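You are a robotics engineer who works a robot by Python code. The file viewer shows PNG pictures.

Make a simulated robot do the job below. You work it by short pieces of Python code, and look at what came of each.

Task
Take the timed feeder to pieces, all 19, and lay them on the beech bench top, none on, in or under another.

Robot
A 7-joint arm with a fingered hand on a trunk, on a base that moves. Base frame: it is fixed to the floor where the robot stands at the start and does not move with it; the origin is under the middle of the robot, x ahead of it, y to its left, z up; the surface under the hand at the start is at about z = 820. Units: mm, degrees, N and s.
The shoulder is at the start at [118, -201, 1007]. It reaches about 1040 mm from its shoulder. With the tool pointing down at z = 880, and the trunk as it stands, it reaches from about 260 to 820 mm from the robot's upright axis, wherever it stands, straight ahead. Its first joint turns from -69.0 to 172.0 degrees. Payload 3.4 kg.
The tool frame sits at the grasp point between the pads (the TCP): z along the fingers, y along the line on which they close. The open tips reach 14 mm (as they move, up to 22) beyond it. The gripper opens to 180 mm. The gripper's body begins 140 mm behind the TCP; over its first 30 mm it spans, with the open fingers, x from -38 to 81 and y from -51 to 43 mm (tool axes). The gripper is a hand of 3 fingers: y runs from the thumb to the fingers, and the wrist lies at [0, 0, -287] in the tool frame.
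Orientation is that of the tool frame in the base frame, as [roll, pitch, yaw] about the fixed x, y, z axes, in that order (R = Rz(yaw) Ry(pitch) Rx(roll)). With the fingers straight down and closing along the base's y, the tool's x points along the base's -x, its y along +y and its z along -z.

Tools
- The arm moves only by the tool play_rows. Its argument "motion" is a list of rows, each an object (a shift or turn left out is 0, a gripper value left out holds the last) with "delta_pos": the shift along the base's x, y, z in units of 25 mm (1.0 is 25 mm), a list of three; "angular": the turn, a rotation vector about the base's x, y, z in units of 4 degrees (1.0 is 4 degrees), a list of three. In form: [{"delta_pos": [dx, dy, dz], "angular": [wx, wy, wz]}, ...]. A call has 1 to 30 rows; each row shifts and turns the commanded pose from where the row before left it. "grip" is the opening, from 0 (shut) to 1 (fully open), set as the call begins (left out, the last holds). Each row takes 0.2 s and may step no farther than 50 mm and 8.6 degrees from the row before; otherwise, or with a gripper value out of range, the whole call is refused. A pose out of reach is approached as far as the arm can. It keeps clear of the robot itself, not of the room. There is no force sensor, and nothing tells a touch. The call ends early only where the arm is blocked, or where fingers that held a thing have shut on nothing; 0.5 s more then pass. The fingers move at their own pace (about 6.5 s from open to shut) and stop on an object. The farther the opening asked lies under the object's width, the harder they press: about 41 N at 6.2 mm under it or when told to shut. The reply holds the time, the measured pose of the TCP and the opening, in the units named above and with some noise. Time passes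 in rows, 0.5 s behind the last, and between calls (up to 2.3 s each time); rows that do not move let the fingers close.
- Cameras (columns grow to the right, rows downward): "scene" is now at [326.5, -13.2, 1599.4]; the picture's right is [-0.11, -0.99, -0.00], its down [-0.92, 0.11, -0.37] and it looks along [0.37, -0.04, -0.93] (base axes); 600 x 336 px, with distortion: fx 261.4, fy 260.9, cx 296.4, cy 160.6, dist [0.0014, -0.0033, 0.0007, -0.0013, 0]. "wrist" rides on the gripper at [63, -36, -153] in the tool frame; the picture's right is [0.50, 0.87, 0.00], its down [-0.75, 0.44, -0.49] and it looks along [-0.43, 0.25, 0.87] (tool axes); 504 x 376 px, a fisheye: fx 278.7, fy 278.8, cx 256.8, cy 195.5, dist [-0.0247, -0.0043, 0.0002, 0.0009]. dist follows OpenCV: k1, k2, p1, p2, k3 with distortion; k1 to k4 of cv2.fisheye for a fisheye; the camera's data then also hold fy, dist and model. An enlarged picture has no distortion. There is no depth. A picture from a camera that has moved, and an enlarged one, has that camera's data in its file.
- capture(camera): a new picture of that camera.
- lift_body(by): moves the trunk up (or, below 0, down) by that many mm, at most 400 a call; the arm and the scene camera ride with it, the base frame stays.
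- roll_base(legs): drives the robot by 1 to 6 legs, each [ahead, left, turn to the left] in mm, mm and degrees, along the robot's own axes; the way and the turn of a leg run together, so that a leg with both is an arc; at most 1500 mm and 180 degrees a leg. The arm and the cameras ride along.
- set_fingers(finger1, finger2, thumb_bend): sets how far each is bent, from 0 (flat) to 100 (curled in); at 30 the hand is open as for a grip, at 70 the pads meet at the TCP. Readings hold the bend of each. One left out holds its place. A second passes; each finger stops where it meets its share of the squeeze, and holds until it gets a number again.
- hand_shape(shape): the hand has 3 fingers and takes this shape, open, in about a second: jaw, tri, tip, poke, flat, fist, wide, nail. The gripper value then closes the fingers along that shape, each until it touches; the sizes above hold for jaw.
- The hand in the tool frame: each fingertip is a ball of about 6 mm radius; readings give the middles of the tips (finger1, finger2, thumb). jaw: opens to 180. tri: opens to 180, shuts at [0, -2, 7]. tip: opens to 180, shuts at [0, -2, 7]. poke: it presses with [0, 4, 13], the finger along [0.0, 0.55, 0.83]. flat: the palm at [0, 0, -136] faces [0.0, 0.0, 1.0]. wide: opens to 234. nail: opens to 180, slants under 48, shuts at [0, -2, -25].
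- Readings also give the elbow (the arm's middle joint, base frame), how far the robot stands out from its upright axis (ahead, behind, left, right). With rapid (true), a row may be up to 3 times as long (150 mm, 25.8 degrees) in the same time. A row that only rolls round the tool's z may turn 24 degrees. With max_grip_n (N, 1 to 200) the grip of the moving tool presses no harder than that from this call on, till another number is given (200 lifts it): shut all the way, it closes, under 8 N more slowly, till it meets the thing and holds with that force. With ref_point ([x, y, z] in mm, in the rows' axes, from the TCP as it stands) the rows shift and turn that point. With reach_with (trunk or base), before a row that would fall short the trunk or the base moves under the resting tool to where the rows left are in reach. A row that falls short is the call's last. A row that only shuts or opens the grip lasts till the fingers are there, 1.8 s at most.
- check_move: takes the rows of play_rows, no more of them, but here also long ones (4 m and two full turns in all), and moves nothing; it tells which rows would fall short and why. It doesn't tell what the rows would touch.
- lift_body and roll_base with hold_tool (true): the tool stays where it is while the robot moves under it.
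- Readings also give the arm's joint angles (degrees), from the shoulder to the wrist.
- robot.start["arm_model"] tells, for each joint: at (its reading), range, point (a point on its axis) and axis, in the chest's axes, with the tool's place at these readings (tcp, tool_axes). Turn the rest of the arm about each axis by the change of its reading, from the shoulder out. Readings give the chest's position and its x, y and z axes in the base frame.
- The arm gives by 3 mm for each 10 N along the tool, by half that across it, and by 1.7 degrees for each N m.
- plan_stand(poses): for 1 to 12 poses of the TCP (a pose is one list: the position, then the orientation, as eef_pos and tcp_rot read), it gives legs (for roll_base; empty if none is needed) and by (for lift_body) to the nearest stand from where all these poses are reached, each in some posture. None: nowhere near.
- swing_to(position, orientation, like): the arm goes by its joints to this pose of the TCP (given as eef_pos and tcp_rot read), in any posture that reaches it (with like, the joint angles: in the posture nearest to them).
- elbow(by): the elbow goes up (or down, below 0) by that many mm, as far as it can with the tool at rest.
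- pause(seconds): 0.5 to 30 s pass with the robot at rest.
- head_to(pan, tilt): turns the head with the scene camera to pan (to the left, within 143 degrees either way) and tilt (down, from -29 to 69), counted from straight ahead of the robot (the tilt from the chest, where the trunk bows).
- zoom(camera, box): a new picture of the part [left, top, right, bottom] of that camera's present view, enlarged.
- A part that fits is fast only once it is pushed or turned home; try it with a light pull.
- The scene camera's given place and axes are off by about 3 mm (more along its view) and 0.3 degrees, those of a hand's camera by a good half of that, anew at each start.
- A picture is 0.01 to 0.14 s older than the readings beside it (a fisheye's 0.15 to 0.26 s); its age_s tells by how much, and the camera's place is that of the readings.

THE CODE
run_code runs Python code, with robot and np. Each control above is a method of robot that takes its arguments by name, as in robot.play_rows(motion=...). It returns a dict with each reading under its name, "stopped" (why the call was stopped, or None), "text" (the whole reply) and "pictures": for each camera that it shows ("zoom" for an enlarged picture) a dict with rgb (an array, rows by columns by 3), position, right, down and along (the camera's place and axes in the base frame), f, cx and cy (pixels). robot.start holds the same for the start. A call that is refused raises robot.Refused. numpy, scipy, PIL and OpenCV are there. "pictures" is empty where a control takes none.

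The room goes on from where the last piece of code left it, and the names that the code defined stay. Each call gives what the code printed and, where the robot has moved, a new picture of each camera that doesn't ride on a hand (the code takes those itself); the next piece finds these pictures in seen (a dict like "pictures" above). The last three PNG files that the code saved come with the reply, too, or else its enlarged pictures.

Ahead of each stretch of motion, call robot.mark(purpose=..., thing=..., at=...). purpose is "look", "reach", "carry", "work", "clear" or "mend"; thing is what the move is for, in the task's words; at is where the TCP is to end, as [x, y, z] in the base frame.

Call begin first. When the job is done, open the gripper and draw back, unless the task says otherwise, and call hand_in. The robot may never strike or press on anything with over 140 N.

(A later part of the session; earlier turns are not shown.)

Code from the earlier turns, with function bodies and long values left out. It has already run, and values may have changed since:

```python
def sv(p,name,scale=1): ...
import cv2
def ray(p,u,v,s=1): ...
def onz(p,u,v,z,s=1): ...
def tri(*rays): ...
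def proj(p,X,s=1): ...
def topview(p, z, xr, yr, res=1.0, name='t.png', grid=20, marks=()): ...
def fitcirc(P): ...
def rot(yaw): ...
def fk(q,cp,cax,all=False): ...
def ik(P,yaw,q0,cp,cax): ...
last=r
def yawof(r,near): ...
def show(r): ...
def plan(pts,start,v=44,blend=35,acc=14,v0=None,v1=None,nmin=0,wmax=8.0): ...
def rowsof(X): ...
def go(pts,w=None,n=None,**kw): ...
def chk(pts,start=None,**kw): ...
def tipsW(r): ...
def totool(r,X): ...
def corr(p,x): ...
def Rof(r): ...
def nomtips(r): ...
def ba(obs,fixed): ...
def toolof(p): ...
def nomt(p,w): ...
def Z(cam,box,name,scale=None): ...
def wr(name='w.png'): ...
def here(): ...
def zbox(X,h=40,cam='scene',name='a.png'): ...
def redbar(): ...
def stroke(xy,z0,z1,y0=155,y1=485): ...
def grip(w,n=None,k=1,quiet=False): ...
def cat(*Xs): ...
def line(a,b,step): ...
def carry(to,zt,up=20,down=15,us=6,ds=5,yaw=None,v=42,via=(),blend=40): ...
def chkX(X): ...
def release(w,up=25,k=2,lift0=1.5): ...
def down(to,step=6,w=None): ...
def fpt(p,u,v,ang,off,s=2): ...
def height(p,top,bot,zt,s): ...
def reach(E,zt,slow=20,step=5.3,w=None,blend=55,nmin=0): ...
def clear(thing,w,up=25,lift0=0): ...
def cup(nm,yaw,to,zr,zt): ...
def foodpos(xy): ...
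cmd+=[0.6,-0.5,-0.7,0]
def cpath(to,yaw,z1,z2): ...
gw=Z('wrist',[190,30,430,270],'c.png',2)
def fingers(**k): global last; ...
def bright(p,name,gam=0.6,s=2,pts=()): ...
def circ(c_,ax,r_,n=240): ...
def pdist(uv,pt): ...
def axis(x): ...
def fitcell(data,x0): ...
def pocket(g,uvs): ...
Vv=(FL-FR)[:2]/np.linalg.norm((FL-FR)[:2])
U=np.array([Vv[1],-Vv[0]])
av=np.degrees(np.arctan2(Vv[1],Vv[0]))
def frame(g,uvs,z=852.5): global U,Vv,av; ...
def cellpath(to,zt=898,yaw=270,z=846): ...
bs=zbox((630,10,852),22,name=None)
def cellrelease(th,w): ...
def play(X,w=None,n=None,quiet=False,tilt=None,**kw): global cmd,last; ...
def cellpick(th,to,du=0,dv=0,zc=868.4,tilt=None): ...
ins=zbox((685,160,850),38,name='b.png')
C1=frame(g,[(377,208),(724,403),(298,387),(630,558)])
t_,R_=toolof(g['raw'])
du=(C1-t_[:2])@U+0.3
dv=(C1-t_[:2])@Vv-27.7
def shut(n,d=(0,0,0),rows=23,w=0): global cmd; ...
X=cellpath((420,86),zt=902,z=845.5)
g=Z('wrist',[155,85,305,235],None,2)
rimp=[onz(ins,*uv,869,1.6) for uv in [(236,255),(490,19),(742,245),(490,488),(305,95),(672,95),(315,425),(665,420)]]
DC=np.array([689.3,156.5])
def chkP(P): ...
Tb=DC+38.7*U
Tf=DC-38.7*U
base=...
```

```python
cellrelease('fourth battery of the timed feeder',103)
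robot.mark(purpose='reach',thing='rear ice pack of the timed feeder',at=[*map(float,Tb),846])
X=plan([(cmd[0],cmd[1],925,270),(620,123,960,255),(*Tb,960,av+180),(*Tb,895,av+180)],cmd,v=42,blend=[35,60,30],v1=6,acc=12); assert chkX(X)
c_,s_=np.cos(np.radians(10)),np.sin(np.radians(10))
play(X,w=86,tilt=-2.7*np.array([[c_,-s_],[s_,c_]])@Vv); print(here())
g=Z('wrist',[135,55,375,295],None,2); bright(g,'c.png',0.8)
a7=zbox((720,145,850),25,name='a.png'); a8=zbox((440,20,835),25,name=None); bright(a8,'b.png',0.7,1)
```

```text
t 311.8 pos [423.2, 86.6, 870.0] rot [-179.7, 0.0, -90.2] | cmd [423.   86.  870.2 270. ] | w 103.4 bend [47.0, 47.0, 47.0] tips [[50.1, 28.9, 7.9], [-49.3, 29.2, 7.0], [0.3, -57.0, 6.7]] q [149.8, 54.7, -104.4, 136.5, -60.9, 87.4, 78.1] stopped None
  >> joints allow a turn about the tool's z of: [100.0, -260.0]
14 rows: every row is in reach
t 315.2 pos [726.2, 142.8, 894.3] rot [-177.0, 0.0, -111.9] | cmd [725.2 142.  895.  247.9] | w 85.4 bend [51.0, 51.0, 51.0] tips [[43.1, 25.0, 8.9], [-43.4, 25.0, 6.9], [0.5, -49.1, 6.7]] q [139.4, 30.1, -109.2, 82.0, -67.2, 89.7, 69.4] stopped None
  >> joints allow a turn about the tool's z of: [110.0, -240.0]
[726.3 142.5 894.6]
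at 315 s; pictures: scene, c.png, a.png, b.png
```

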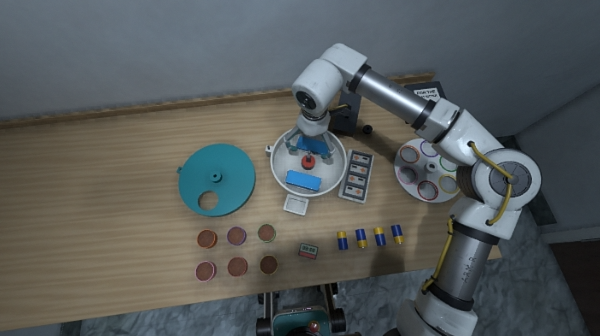

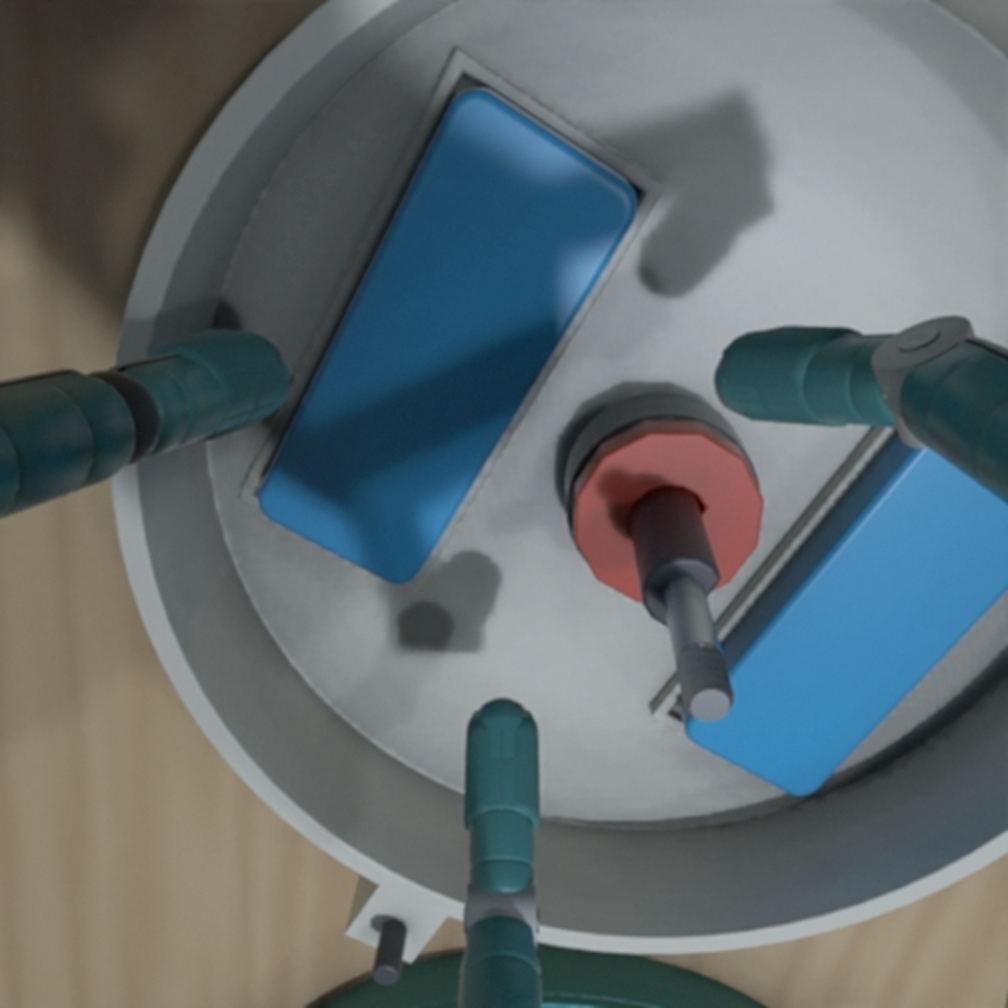

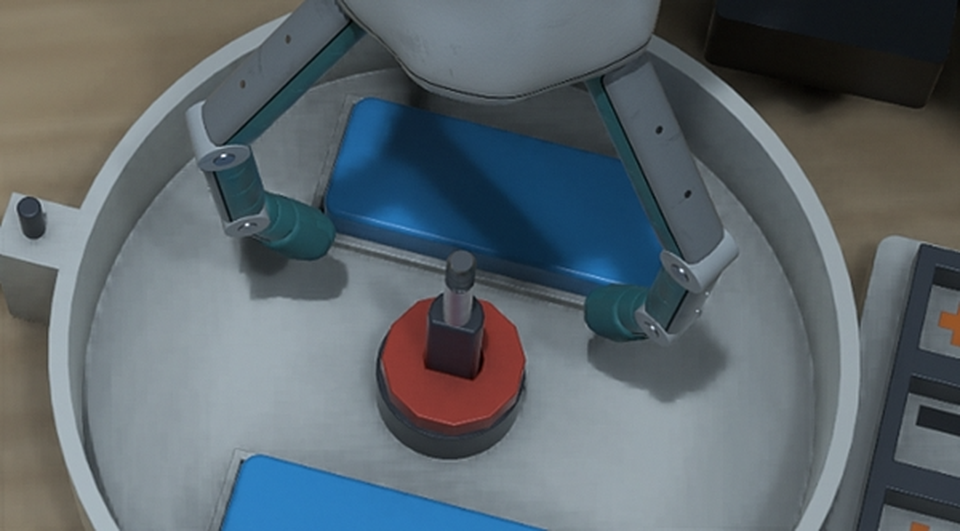

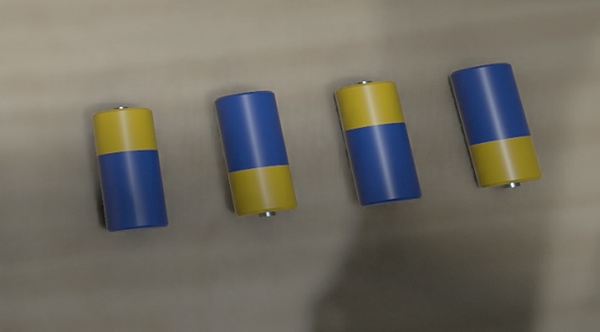

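```python
gi=g; t_,R_=toolof(g['raw']); print(t_)
def uvz(P): P=np.atleast_2d(P); return np.c_[(P[:,:2]-DC)@U,(P[:,:2]-DC)@Vv,P[:,2]]
for nm,r1,r2 in [('shaft',ray(a7,461,262,1.6),ray(g,710,704,2)),('pin',ray(a7,29,206,1.6),ray(g,386,974,2)),('front frame corner',ray(a7,234,448,1.6),ray(g,649,712,2)),('rear frame corner',ray(ins,650,130,1.6),ray(g,455,48,2)),('rear frame c2',ray(ins,623,228,1.6),ray(g,663,189,2)),('pack outer-left',ray(a7,360,99,1.6),ray(g,261,510,2)),('pack inner-left',ray(a7,329,211,1.6),ray(g,404,583,2)),('pack outer right',ray(ins,639,136,1.6),ray(g,467,93,2)),('pack inner right',ray(ins,616,206,1.6),ray(g,631,206,2)),('front pack',ray(a7,249,457,1.6),ray(g,688,736,2)),('wheel',ray(a7,454,361,1.6),ray(g,667,521,2))]:
    t=tri(r1,r2); print(nm,uvz(t[0])[0],t[1])
print('outer edge',uvz(np.array([onz(g,*uv,843,2) for uv in [(280,450),(360,283),(440,120)]])))
print('inner edge',uvz(np.array([onz(g,*uv,843,2) for uv in [(430,554),(530,388),(620,236)]])))
print('rim',uvz(np.array([onz(g,*uv,869,2) for uv in [(139,470),(146,360),(165,280),(205,180)]])))
print('tips',uvz(nomt(g['raw'],85.4)),'tcp',uvz(t_))
print('joint',fpt(g,921,338,30,8),fpt(g,753,376,30,0),'thumb',fpt(g,255,380,-90,0),fpt(g,130,412,-90,0))
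```

```text
[726.4 142.2 895. ]
shaft [  1.5  -0.5 921.8] [0.7, 0.7]
pin [  2.2 125.6 882.9] [0.6, 0.6]
front frame corner [-33.9  55.9 827.8] [0.7, 0.7]
rear frame corner [ 86.6 -56.5 838.7] [0.6, 0.6]
rear frame c2 [ 38.1 -55.7 832.1] [0.6, 0.6]
pack outer-left [ 81.   49.  841.1] [0.6, 0.6]
pack inner-left [ 43.   48.5 840.2] [0.0, 0.0]
pack outer right [ 80.7 -51.8 841.9] [0.1, 0.1]
pack inner right [ 43.1 -50.2 842.7] [0.7, 0.7]
front pack [-40.1  49.1 842.2] [0.6, 0.6]
wheel [  1.6  -1.1 850.9] [0.3, 0.3]
outer edge [[ 82.6  31.7 843. ]
 [ 82.9 -10.3 843. ]
 [ 82.9 -45.3 843. ]]
inner edge [[ 41.5  36.9 843. ]
 [ 41.6  -9.4 843. ]
 [ 41.9 -45.2 843. ]]
rim [[103.3  38.4 869. ]
 [109.8  16.5 869. ]
 [111.8   0.8 869. ]
 [111.7 -18.7 869. ]]
tips [[ 15.9 -41.5 886.8]
 [ 15.7  42.8 886.7]
 [ 88.7   0.7 890.5]] tcp [[ 39.7   0.7 895. ]]
joint (np.float64(66.9), np.float64(-28.9)) (np.float64(48.9), np.float64(7.5)) thumb (np.float64(47.5), np.float64(7.0)) (np.float64(58.1), np.float64(-24.8))
at 315 s; pictures: none, as the robot has not moved
```

```python
T=cmd[:2]+1.7*U-1.2*Vv
A=np.r_[T,866,cmd[3]]; E=np.r_[T,844.7,cmd[3]]
play(cat(plan([A],cmd,v=9,acc=6,v1=5),line(A,E,3.1))); h=here(); print(h)
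g=Z('wrist',[135,55,375,295],None,2); bright(g,'b.png',0.8,1.5)
assert h[2]<847 and last['fingertips'][2][2]>5
shut(14,np.r_[-1.8*U,0],rows=19)
g=Z('wrist',[155,65,345,255],None,2); bright(g,'c.png',0.8)
a7=zbox((735,140,850),18,name='a.png')
```

```text
t 318.0 pos [728.2, 141.1, 843.7] rot [-177.0, 0.0, -112.0] | cmd [726.3 140.2 844.7 247.9] | w 85.5 bend [51.0, 51.0, 51.0] tips [[43.1, 25.0, 8.9], [-43.4, 25.0, 6.9], [0.5, -49.1, 6.7]] q [135.8, 30.8, -111.1, 84.8, -69.9, 84.9, 70.9] stopped None
  >> joints allow a turn about the tool's z of: [110.0, -240.0]
[727.2 141.4 843.8]
t 322.4 pos [723.5, 142.8, 844.5] rot [-177.1, 0.0, -111.9] | cmd [724.6 140.9 844.7 247.9] | w 41.6 bend [70.0, 70.0, 51.0] tips [[3.6, 5.3, 6.3], [-4.1, 4.5, 6.7], [-0.5, -47.5, 5.4]] q [135.8, 30.9, -111.1, 85.1, -69.8, 84.9, 71.0] stopped None
  >> joints allow a turn about the tool's z of: [110.0, -240.0]
[724.6 142.6 844.1]
at 323 s; pictures: scene, b.png, c.png, a.png
```

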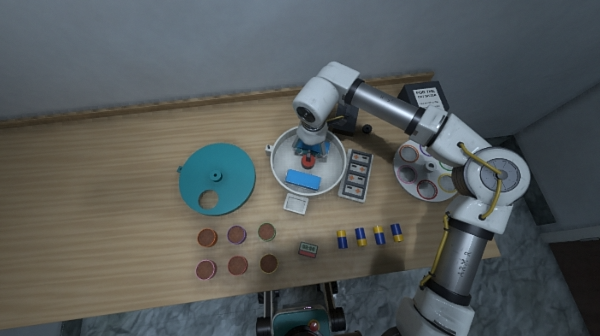

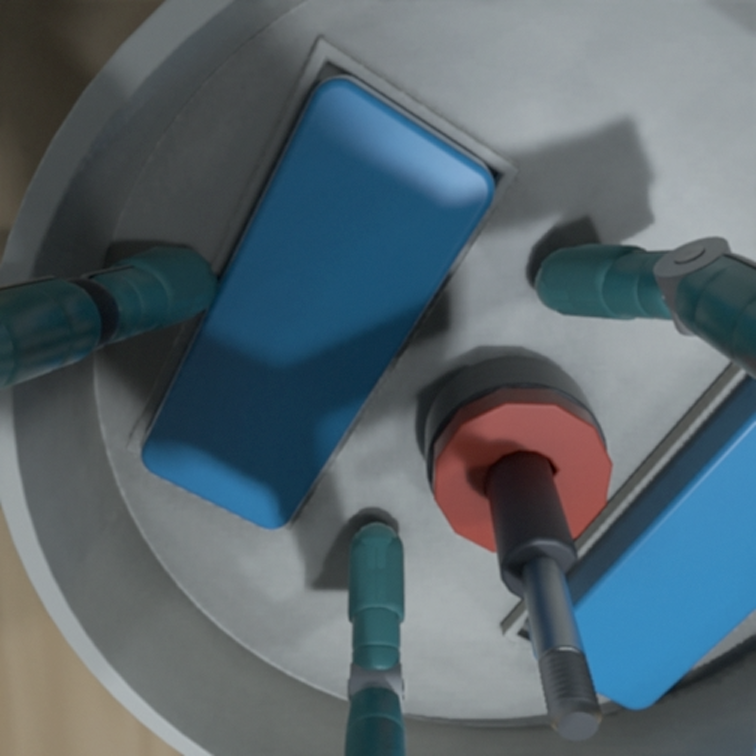

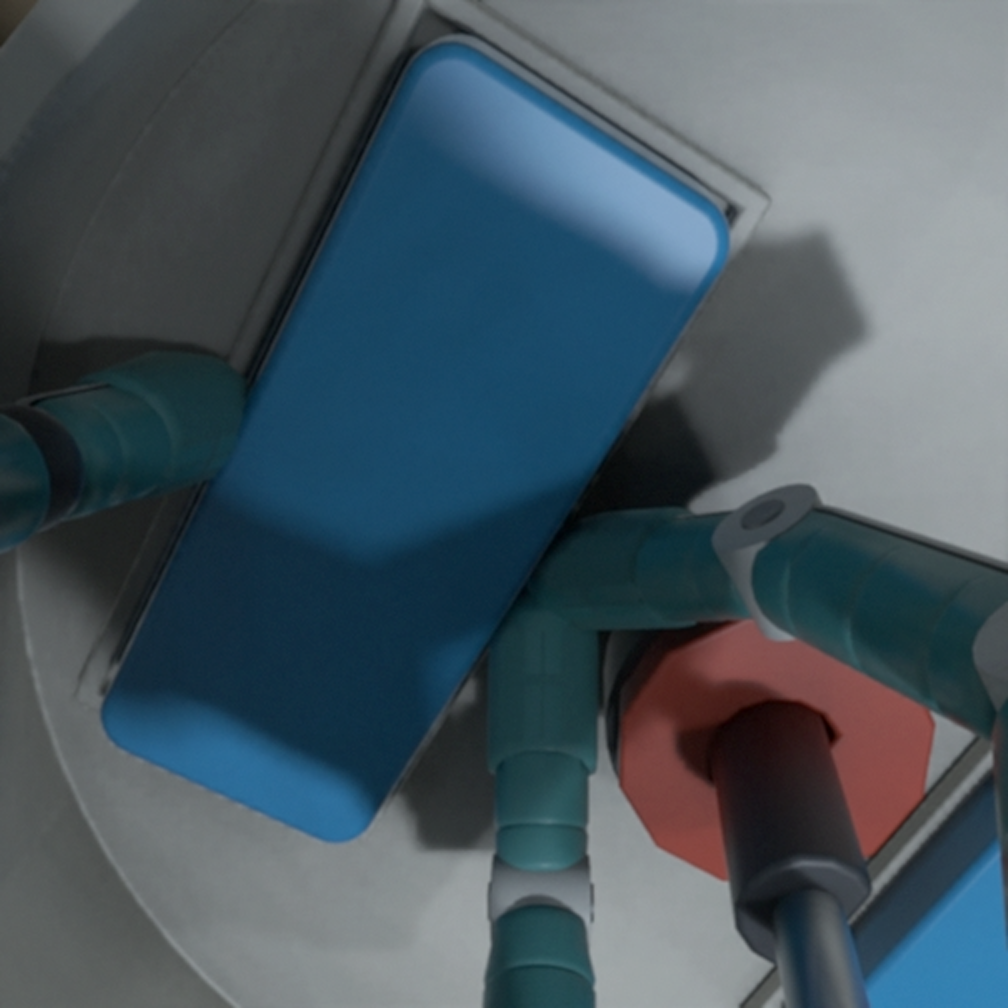

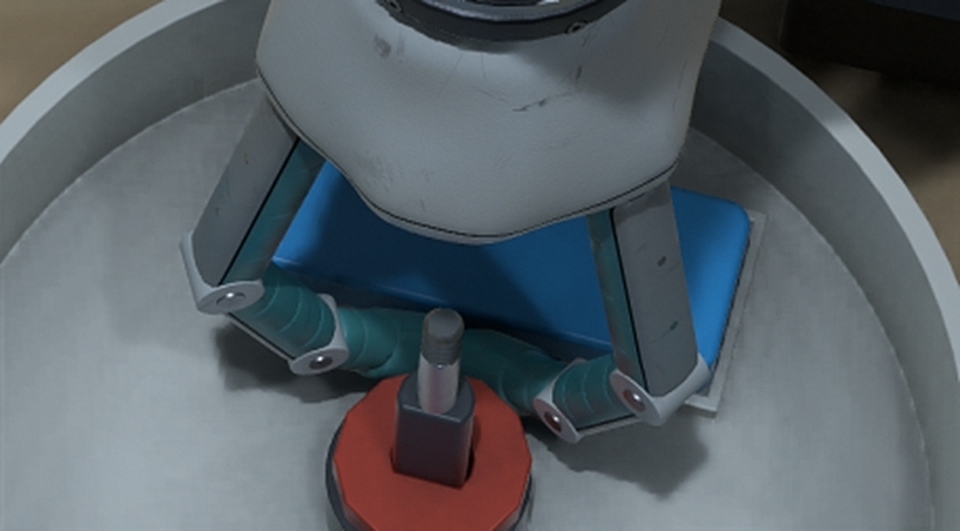

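```python
robot.mark(purpose='carry',thing='rear ice pack of the timed feeder',at=[831,222,835])
play(cat(line(cmd,cmd+[0,0,4,0],1.34),line(cmd+[0,0,4,0],cmd+[0,0,14,0],3.4))); print(here())
g=Z('wrist',[155,65,345,255],None,2); bright(g,'c.png',0.8)
a7=zbox((735,140,850),18,name='a.png')
```

```text
t 324.6 pos [724.4, 140.9, 857.4] rot [-177.0, 0.0, -112.0] | cmd [724.6 140.9 858.7 247.9] | w 41.1 bend [71.0, 71.0, 51.0] tips [[3.4, 2.6, 6.5], [-3.4, 2.9, 4.6], [-0.5, -47.5, 5.4]] q [136.7, 31.0, -110.5, 84.6, -69.3, 86.1, 70.7] stopped None
  >> joints allow a turn about the tool's z of: [110.0, -240.0]
[724.4 141.3 857.6]
at 325 s; pictures: scene, c.png, a.png
```

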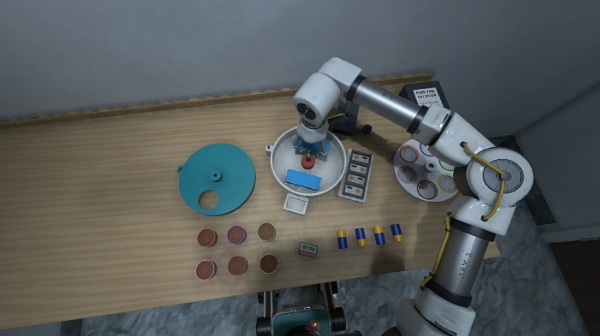

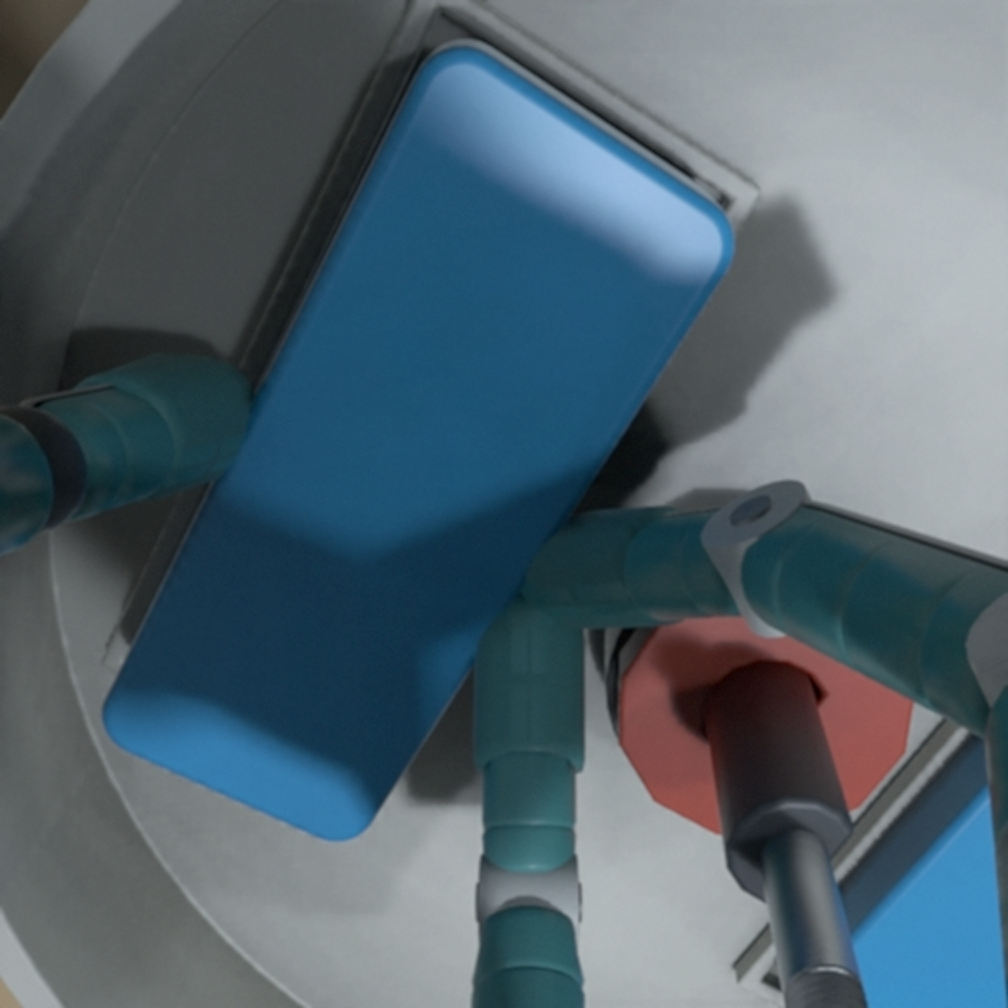

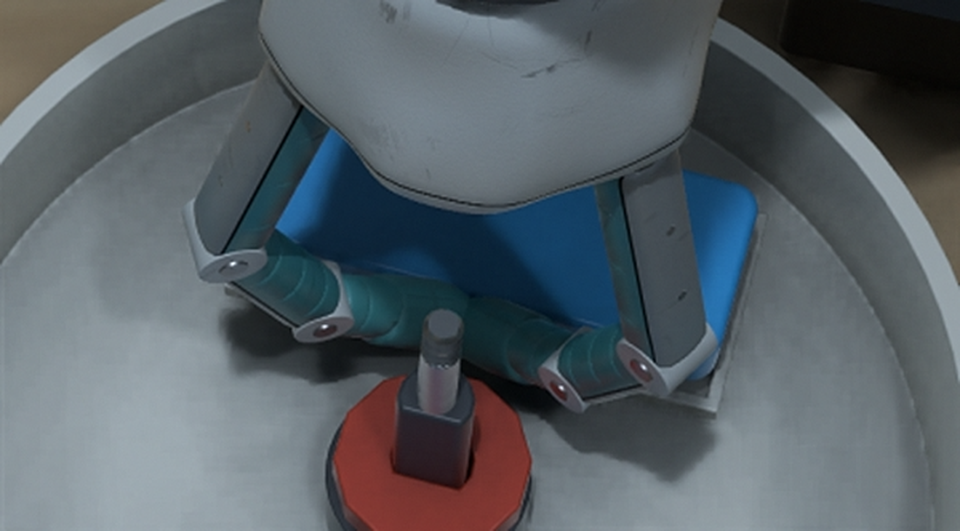

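```python
X=carry((833,223,835),912,up=32,us=8,down=14,ds=3.5,yaw=295,blend=18,v=26); assert chkX(X)
play(X); h=here(); print(h)
if h[2]-cmd[2]<1.2:
    go([cmd+[0,0,-2.2,0]]); h=here(); print(h)
g=Z('wrist',[135,55,375,295],None,2); bright(g,'c.png',0.8,1.5)
a7=zbox((830,225,840),25,name='a.png'); a8=zbox((*DC,855),12,name='b.png')
```

```text
19 rows: every row is in reach
t 328.9 pos [832.8, 222.7, 836.9] rot [-176.9, 0.0, -65.1] | cmd [833. 223. 835. 295.] | w 41.1 bend [71.0, 71.0, 51.0] tips [[3.4, 2.6, 6.5], [-4.3, 1.5, 5.3], [-0.5, -47.5, 5.4]] q [127.0, 13.0, -106.4, 53.2, -69.9, 87.7, 12.7] stopped None
  >> joints allow a turn about the tool's z of: [160.0, -180.0]
[833.2 223.7 837.4]
at 329 s; pictures: scene, c.png, a.png, b.png
```

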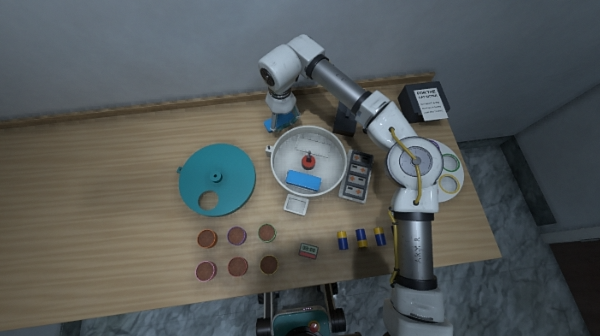

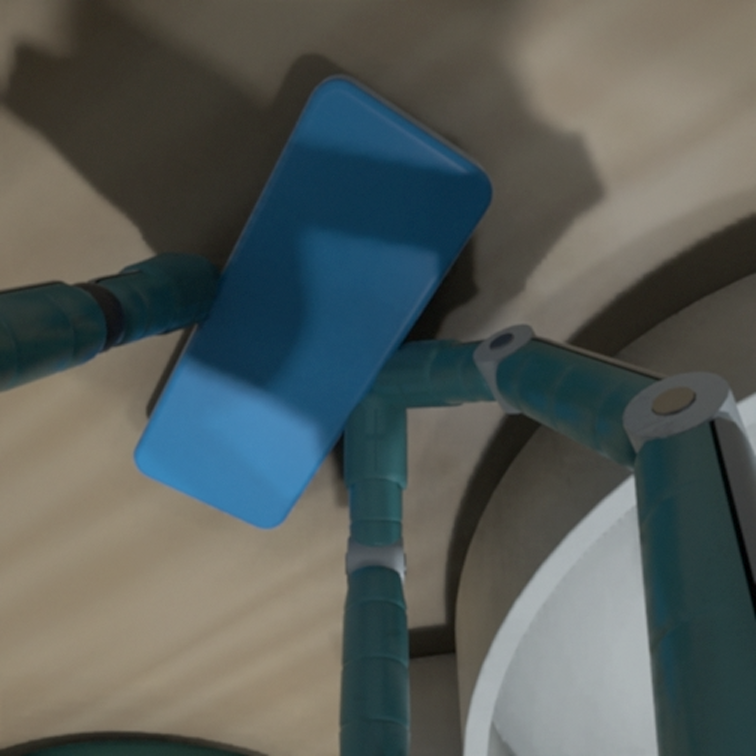

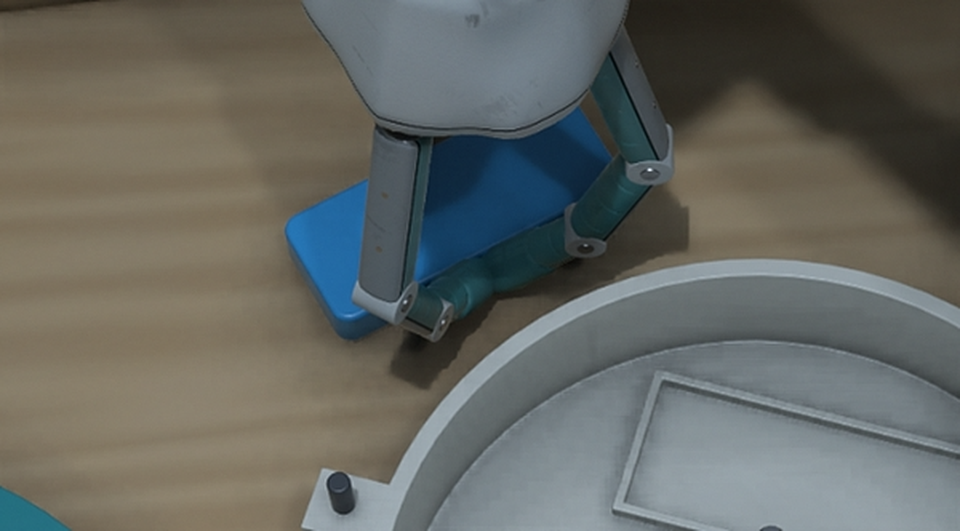

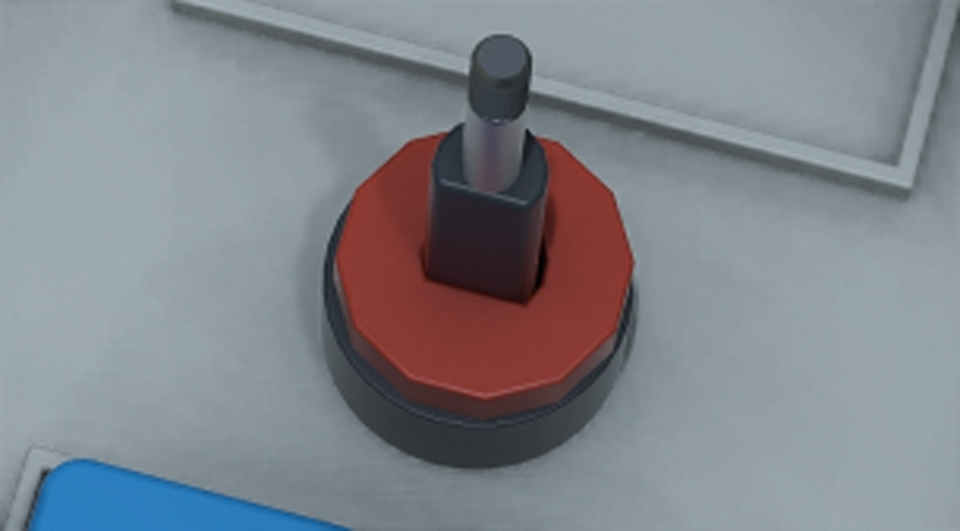

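```python
def packrelease(th,w,up=30):
    dth=np.array([np.cos(np.radians(cmd[3]+90)),np.sin(np.radians(cmd[3]+90))])
    c1=cmd+[0,0,1.5,0]; c2=c1+np.r_[3*dth,1.5,0]
    robot.mark(purpose='clear',thing=th,at=[float(x) for x in c2[:3]+[0,0,up]])
    play(cat(np.linspace(cmd,c1,3),line(c1,c2,1.2),plan([c2+[0,0,up,0]],c2,v0=5,acc=8,v1=12)),w=w)
packrelease('rear ice pack of the timed feeder',87)
robot.mark(purpose='reach',thing='front ice pack of the timed feeder',at=[*map(float,Tf),845])
Tf=DC-40.3*U
X=plan([(cmd[0],cmd[1],960,cmd[3]+22),(*Tf,960,av+360),(*Tf,895,av+360)],cmd,v=42,blend=[30,28],v1=6,acc=12); assert chkX(X)
play(X); print(here())
g=Z('wrist',[135,55,375,295],None,2); bright(g,'c.png',0.8)
```

```text
t 333.5 pos [836.1, 225.6, 867.9] rot [-177.1, 0.0, -65.1] | cmd [835.7 224.3 868.  295. ] | w 87.0 bend [51.0, 51.0, 51.0] tips [[42.7, 25.6, 6.7], [-43.0, 24.1, 7.5], [-0.5, -49.6, 7.5]] q [128.8, 11.6, -105.6, 49.7, -69.1, 90.8, 11.1] stopped None
  >> joints allow a turn about the tool's z of: [160.0, -180.0]
22 rows: every row is in reach
t 338.4 pos [652.1, 172.3, 893.6] rot [-176.7, 0.0, 67.5] | cmd [651.9 171.6 895.  427.9] | w 87.0 bend [51.0, 51.0, 51.0] tips [[42.7, 25.6, 6.7], [-43.0, 24.1, 7.5], [-0.5, -49.6, 7.5]] q [128.7, 32.3, -91.7, 90.3, -70.5, 99.0, -98.4] stopped None
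  >> joints allow a turn about the tool's z of: [290.0, -70.0]
[652.5 172.4 894. ]
at 338 s; pictures: scene, c.png
```

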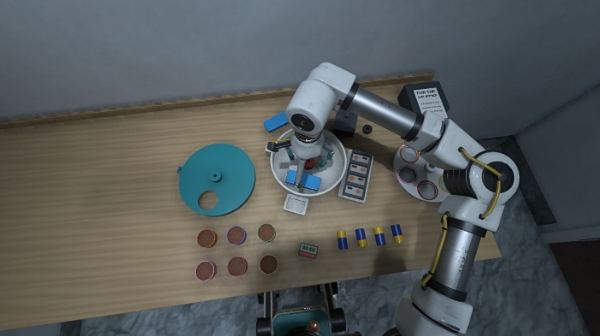

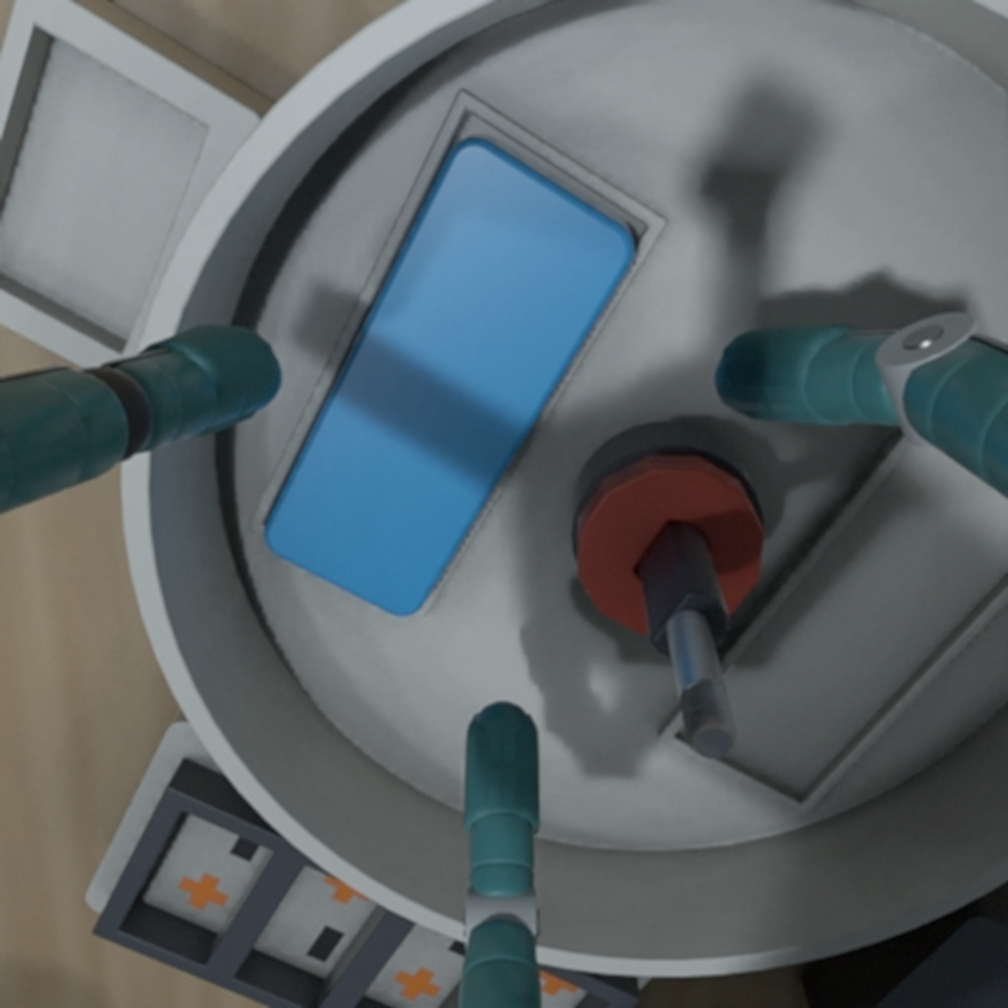

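```python
t_,R_=toolof(g['raw']); print(t_)
print('outer edge',uvz(np.array([onz(g,*uv,843,2) for uv in [(280,497),(360,338),(440,173)]])))
print('inner edge',uvz(np.array([onz(g,*uv,843,2) for uv in [(432,592),(530,430),(620,282)]])))
print('ends',uvz(np.array([onz(g,*uv,843,2) for uv in [(560,184),(335,586)]])))
print('rim',uvz(np.array([onz(g,*uv,869,2) for uv in [(150,500),(185,305),(225,220),(270,160),(700,959),(250,770)]])))
print('tips',uvz(nomt(g['raw'],87)),'tcp',uvz(t_))
print('shaft',uvz(tri(ray(g,713,740,2),ray(gi,710,704,2))[0]),uvz(onz(g,713,740,924.5,2)),'wheel',uvz(tri(ray(g,671,553,2),ray(gi,667,521,2))[0]))
a7=zbox((685,160,850),38,name=None); topview(a7,869,(540,840),(10,310),0.35,'t.png',20,marks=[(*DC,109.7),(*DC,115.5)]);
```

```text
[653.  172.5 894.5]
outer edge [[-78.5 -39.8 843. ]
 [-78.2   2.4 843. ]
 [-78.3  39.3 843. ]]
inner edge [[-37.  -43.5 843. ]
 [-37.1   3.4 843. ]
 [-37.   39.7 843. ]]
ends [[-57.   49.3 843. ]
 [-57.9 -54.2 843. ]]
rim [[ -99.6  -40.9  869. ]
 [-107.1   -0.6  869. ]
 [-106.1   16.9  869. ]
 [-103.    29.8  869. ]
 [  68.2  -88.6  869. ]
 [ -55.6  -94.   869. ]]
tips [[-15.   43.9 886.1]
 [-15.7 -41.9 886. ]
 [-89.5   1.5 890.3]] tcp [[-39.7   1.2 894.5]]
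shaft [[  2.1  -1.8 923.1]] [[  1.5  -0.9 924.5]] wheel [[  2.3  -2.1 853.3]]
at 338 s; pictures: t.png
```

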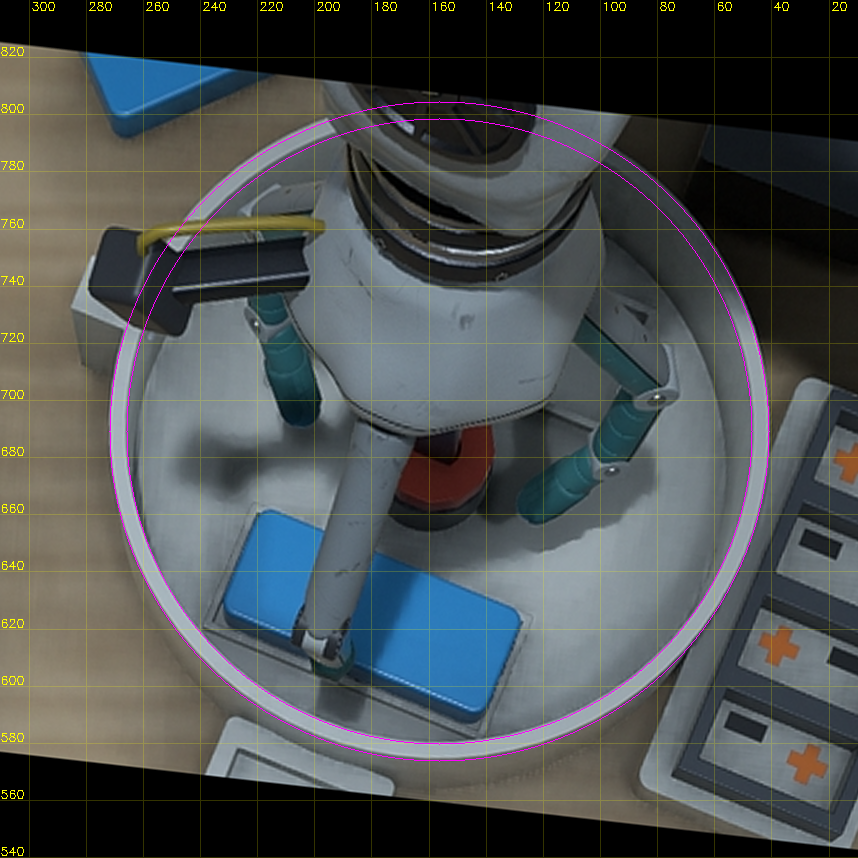

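```python
T=cmd[:2]+3.5*U-3.3*Vv
A=np.r_[T,866,cmd[3]]; E=np.r_[T,845.8,cmd[3]]
play(cat(plan([A+[0,0,15,0],A],cmd,v=9,acc=6,v1=5),line(A,E,3.1))); h=here(); print(h)
g=Z('wrist',[135,55,375,295],None,2); bright(g,'b.png',0.8,1.5)
assert h[2]<847.5 and last['fingertips'][2][2]>5
shut(14,np.r_[1.4*U,0],rows=19); assert 38<last['grip_width']<45
gq=Z('wrist',[255,150,355,250],None,2); bright(gq,'a.png',0.7)
robot.mark(purpose='carry',thing='front ice pack of the timed feeder',at=[455,-205,836])
play(cat(line(cmd,cmd+[0,0,4,0],2),line(cmd+[0,0,4,0],cmd+[0,0,14,0],3.4))); print(here())
g=Z('wrist',[155,65,345,255],None,2); bright(g,'c.png',0.8,1.5)
```

```text
t 341.2 pos [654.7, 167.8, 845.6] rot [-176.7, 0.0, 67.5] | cmd [654.  167.3 845.8 427.9] | w 87.0 bend [51.0, 51.0, 51.0] tips [[42.7, 25.6, 6.7], [-43.0, 24.1, 7.5], [-0.5, -49.6, 7.5]] q [124.7, 33.7, -92.9, 92.8, -74.0, 95.5, -98.1] stopped None
  >> joints allow a turn about the tool's z of: [290.0, -70.0]
[655.3 168.3 845.6]
t 345.6 pos [655.4, 167.0, 845.5] rot [-176.7, 0.0, 67.5] | cmd [655.3 166.7 845.8 427.9] | w 41.2 bend [70.0, 70.0, 51.0] tips [[3.7, 5.6, 6.6], [-4.5, 4.6, 7.2], [0.1, -46.2, 6.0]] q [124.7, 33.7, -92.9, 92.6, -74.0, 95.6, -98.3] stopped None
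  >> joints allow a turn about the tool's z of: [290.0, -70.0]
[655.8 167.5 845.2]
t 347.3 pos [655.5, 167.6, 859.8] rot [-176.7, -0.1, 67.5] | cmd [655.3 166.7 859.8 427.9] | w 41.7 bend [71.0, 71.0, 51.0] tips [[2.9, 2.9, 6.0], [-4.1, 3.1, 6.1], [-0.2, -47.0, 7.2]] q [125.6, 33.5, -92.2, 92.1, -73.3, 96.8, -98.4] stopped None
  >> joints allow a turn about the tool's z of: [290.0, -70.0]
[655.1 168.1 858.9]
at 347 s; pictures: scene, b.png, a.png, c.png
```

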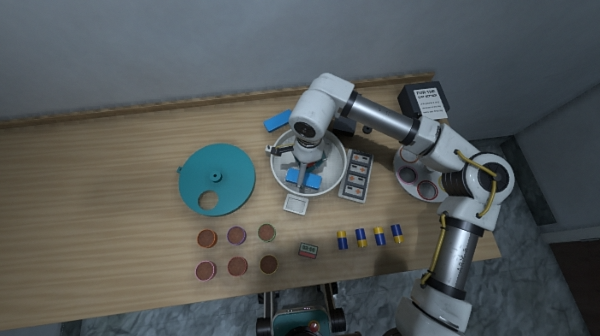

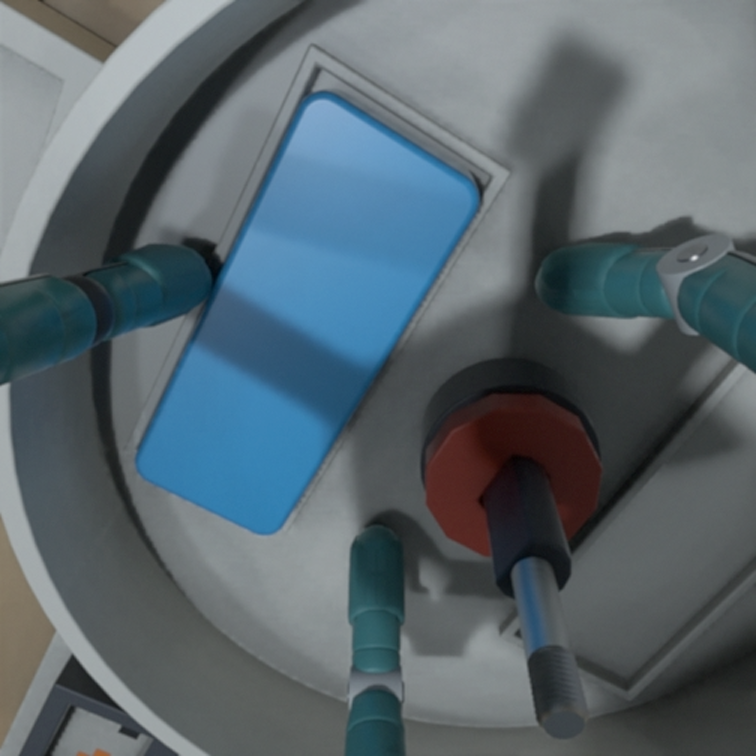

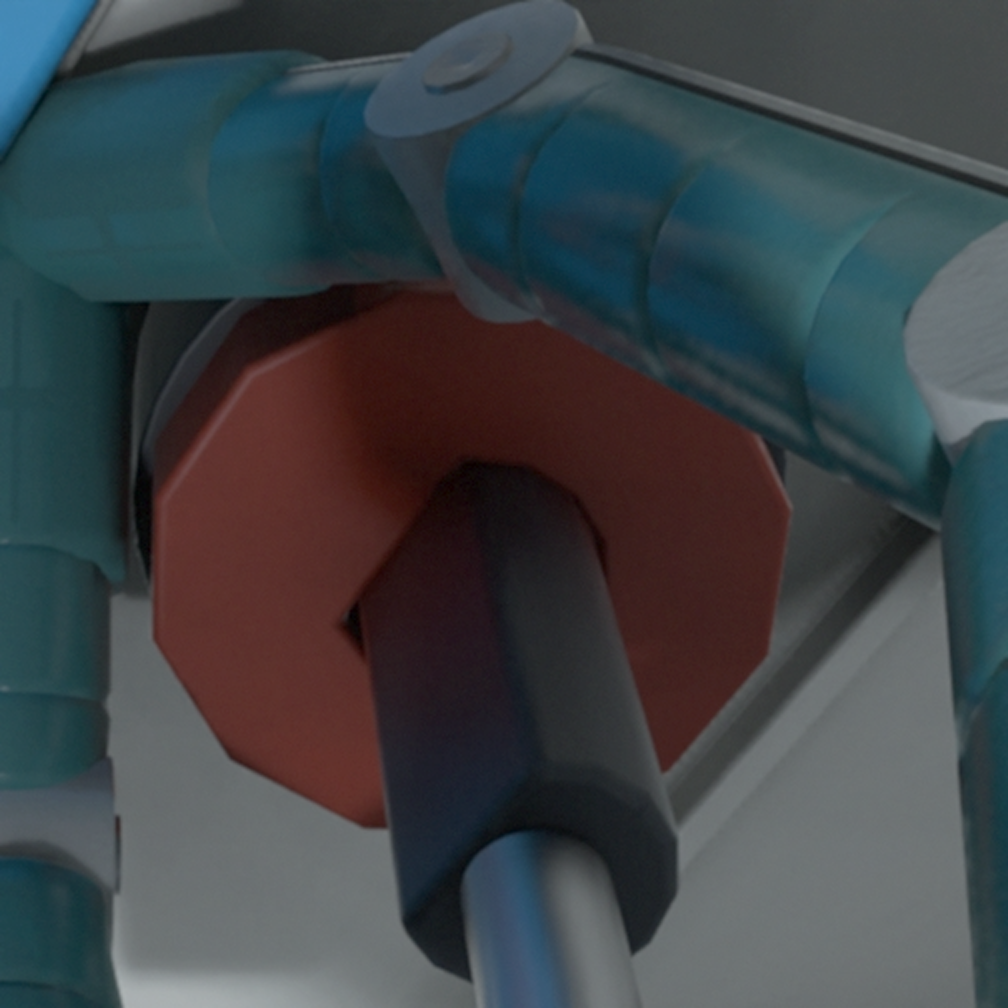

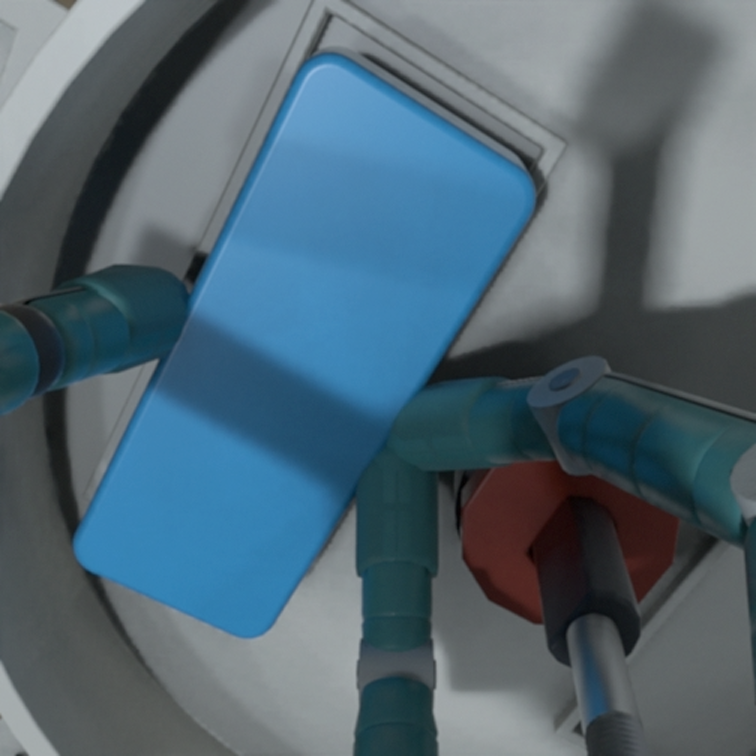

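```python
g=Z('wrist',[185,115,305,235],None,2); bright(g,'c.png',0.8)
a7=zbox((640,172,855),16,name='a.png'); print(tipsW(last))
gg=Z('wrist',[155,65,345,255],None,2)
im=gg['rgb'].astype(int); m=((im[...,2]>im[...,0]*1.35)&(im[...,2]>im[...,1]*1.22)&(im[...,2]>70)).astype(np.uint8)
n_,l,s_,ce=cv2.connectedComponentsWithStats(cv2.morphologyEx(m,cv2.MORPH_OPEN,np.ones((5,5)))); i=1+np.argmax(s_[1:,4])
cn=cv2.findContours((l==i).astype(np.uint8),cv2.RETR_EXTERNAL,cv2.CHAIN_APPROX_NONE)[0][0][:,0]
for z in (850,854,858):
    P=np.array([onz(gg,u,v,z)[:2] for u,v in cn[::3]],np.float32); print(z,cv2.minAreaRect(P))
```

```text
[[659.  169.3 853.6]
 [656.5 162.8 853.5]
 [611.7 185.5 855.3]]
850 ((633.2027587890625, 173.77728271484375), (107.46126556396484, 43.68385696411133), 67.28546905517578)
854 ((633.73681640625, 175.3258819580078), (104.83570098876953, 42.61655044555664), 67.28546905517578)
858 ((634.2706909179688, 176.87448120117188), (102.21015167236328, 41.5491943359375), 67.28546905517578)
at 347 s; pictures: c.png, a.png
```

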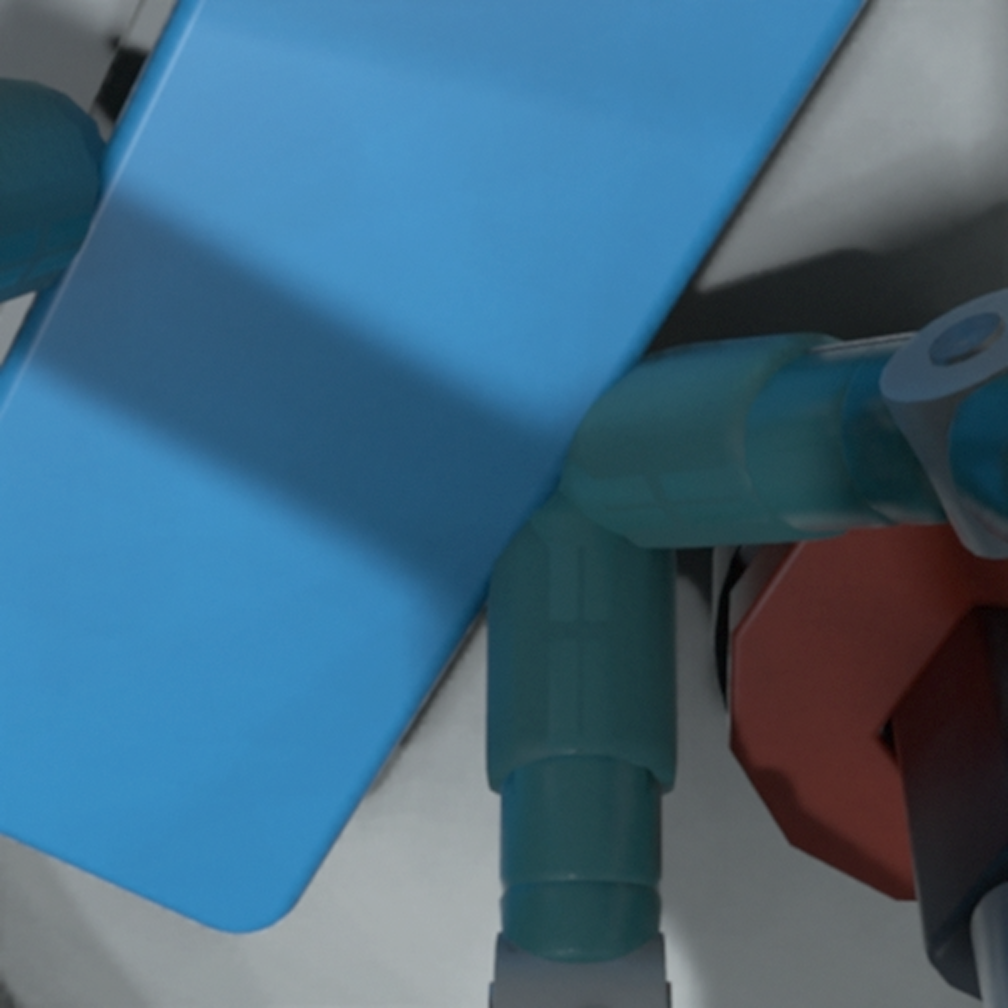

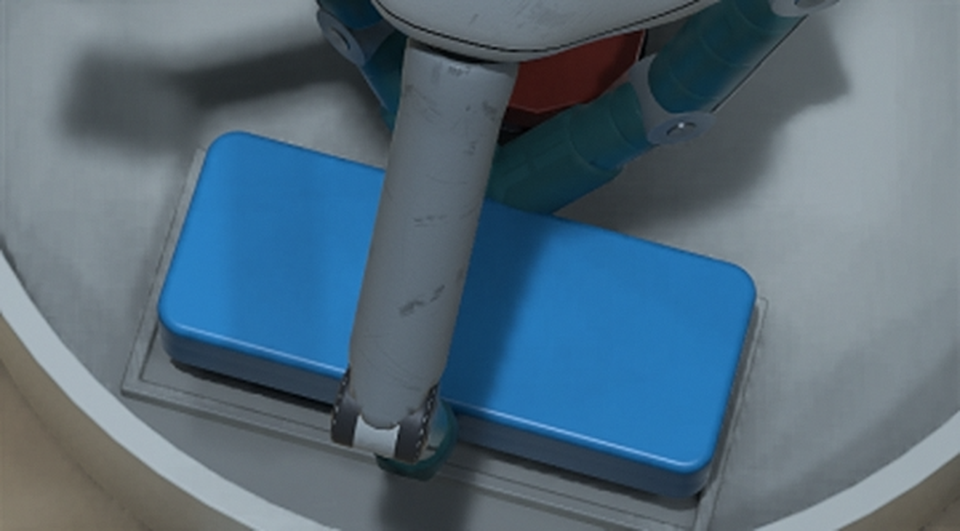

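```python
def packin():
    gg=Z('wrist',[155,65,345,255],None,2); im=gg['rgb'].astype(int)
    m=((im[...,2]>im[...,0]*1.35)&(im[...,2]>im[...,1]*1.22)&(im[...,2]>50)).astype(np.uint8)
    n_,l,s_,ce=cv2.connectedComponentsWithStats(cv2.morphologyEx(m,cv2.MORPH_OPEN,np.ones((5,5)))); i=1+np.argmax(s_[1:,4]); print(s_[i]); return s_[i,:4]
p0=packin()
play(plan([cmd+[0,0,46,0]],cmd,v=10,acc=5,v1=5)); p1=packin()
g=Z('wrist',[185,115,305,235],None,2); bright(g,'b.png',0.8,1.5)
assert np.abs(p1-p0).max()<=3
E=np.array([462,-205,838.5,428.]); B=E+[0,0,14,0]
X=cat(plan([(560,110,905,428),(490,-100,888,428),(462,-205,880,428),B],cmd,v=30,acc=8,v1=7,blend=[50,50,20]),line(B,E,3.5))
assert chkX(cat(X,line(E,E+[0,0,45,0],45)))
play(X); h=here(); print(h)
if h[2]-cmd[2]<1.2:
    go([cmd+[0,0,-2.2,0]]); h=here(); print(h)
g=Z('wrist',[135,55,375,295],None,2); bright(g,'c.png',0.8,1.5)
a7=zbox((450,-190,830),25,name='a.png'); ws=zbox((*DC,855),12,name=None)
```

```text
[   48    35   310   391 63268]
t 348.9 pos [654.8, 166.7, 904.7] rot [-176.8, -0.1, 67.5] | cmd [655.3 166.7 905.8 427.9] | w 41.1 bend [71.0, 71.0, 51.0] tips [[4.1, 2.7, 5.9], [-4.1, 3.1, 6.1], [-0.2, -47.0, 7.2]] q [129.4, 32.4, -91.3, 88.9, -70.2, 100.2, -99.5] stopped None
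  >> joints allow a turn about the tool's z of: [290.0, -70.0]
[   46    33   312   392 63591]
24 rows: would fall short: row 16 (row 16: joint 6 at its end (1 is at the shoulder); short by 18.0 mm and 0.0 degrees; another posture of the arm reaches the last pose; with reach_with the robot looks for a place from which the rows are in reach)
Traceback (most recent call last):
  File "code98", line 11, in <module>
    assert chkX(cat(X,line(E,E+[0,0,45,0],45)))
           ~~~~^^^^^^^^^^^^^^^^^^^^^^^^^^^^^^^^
AssertionError
at 349 s; pictures: scene, b.png
```

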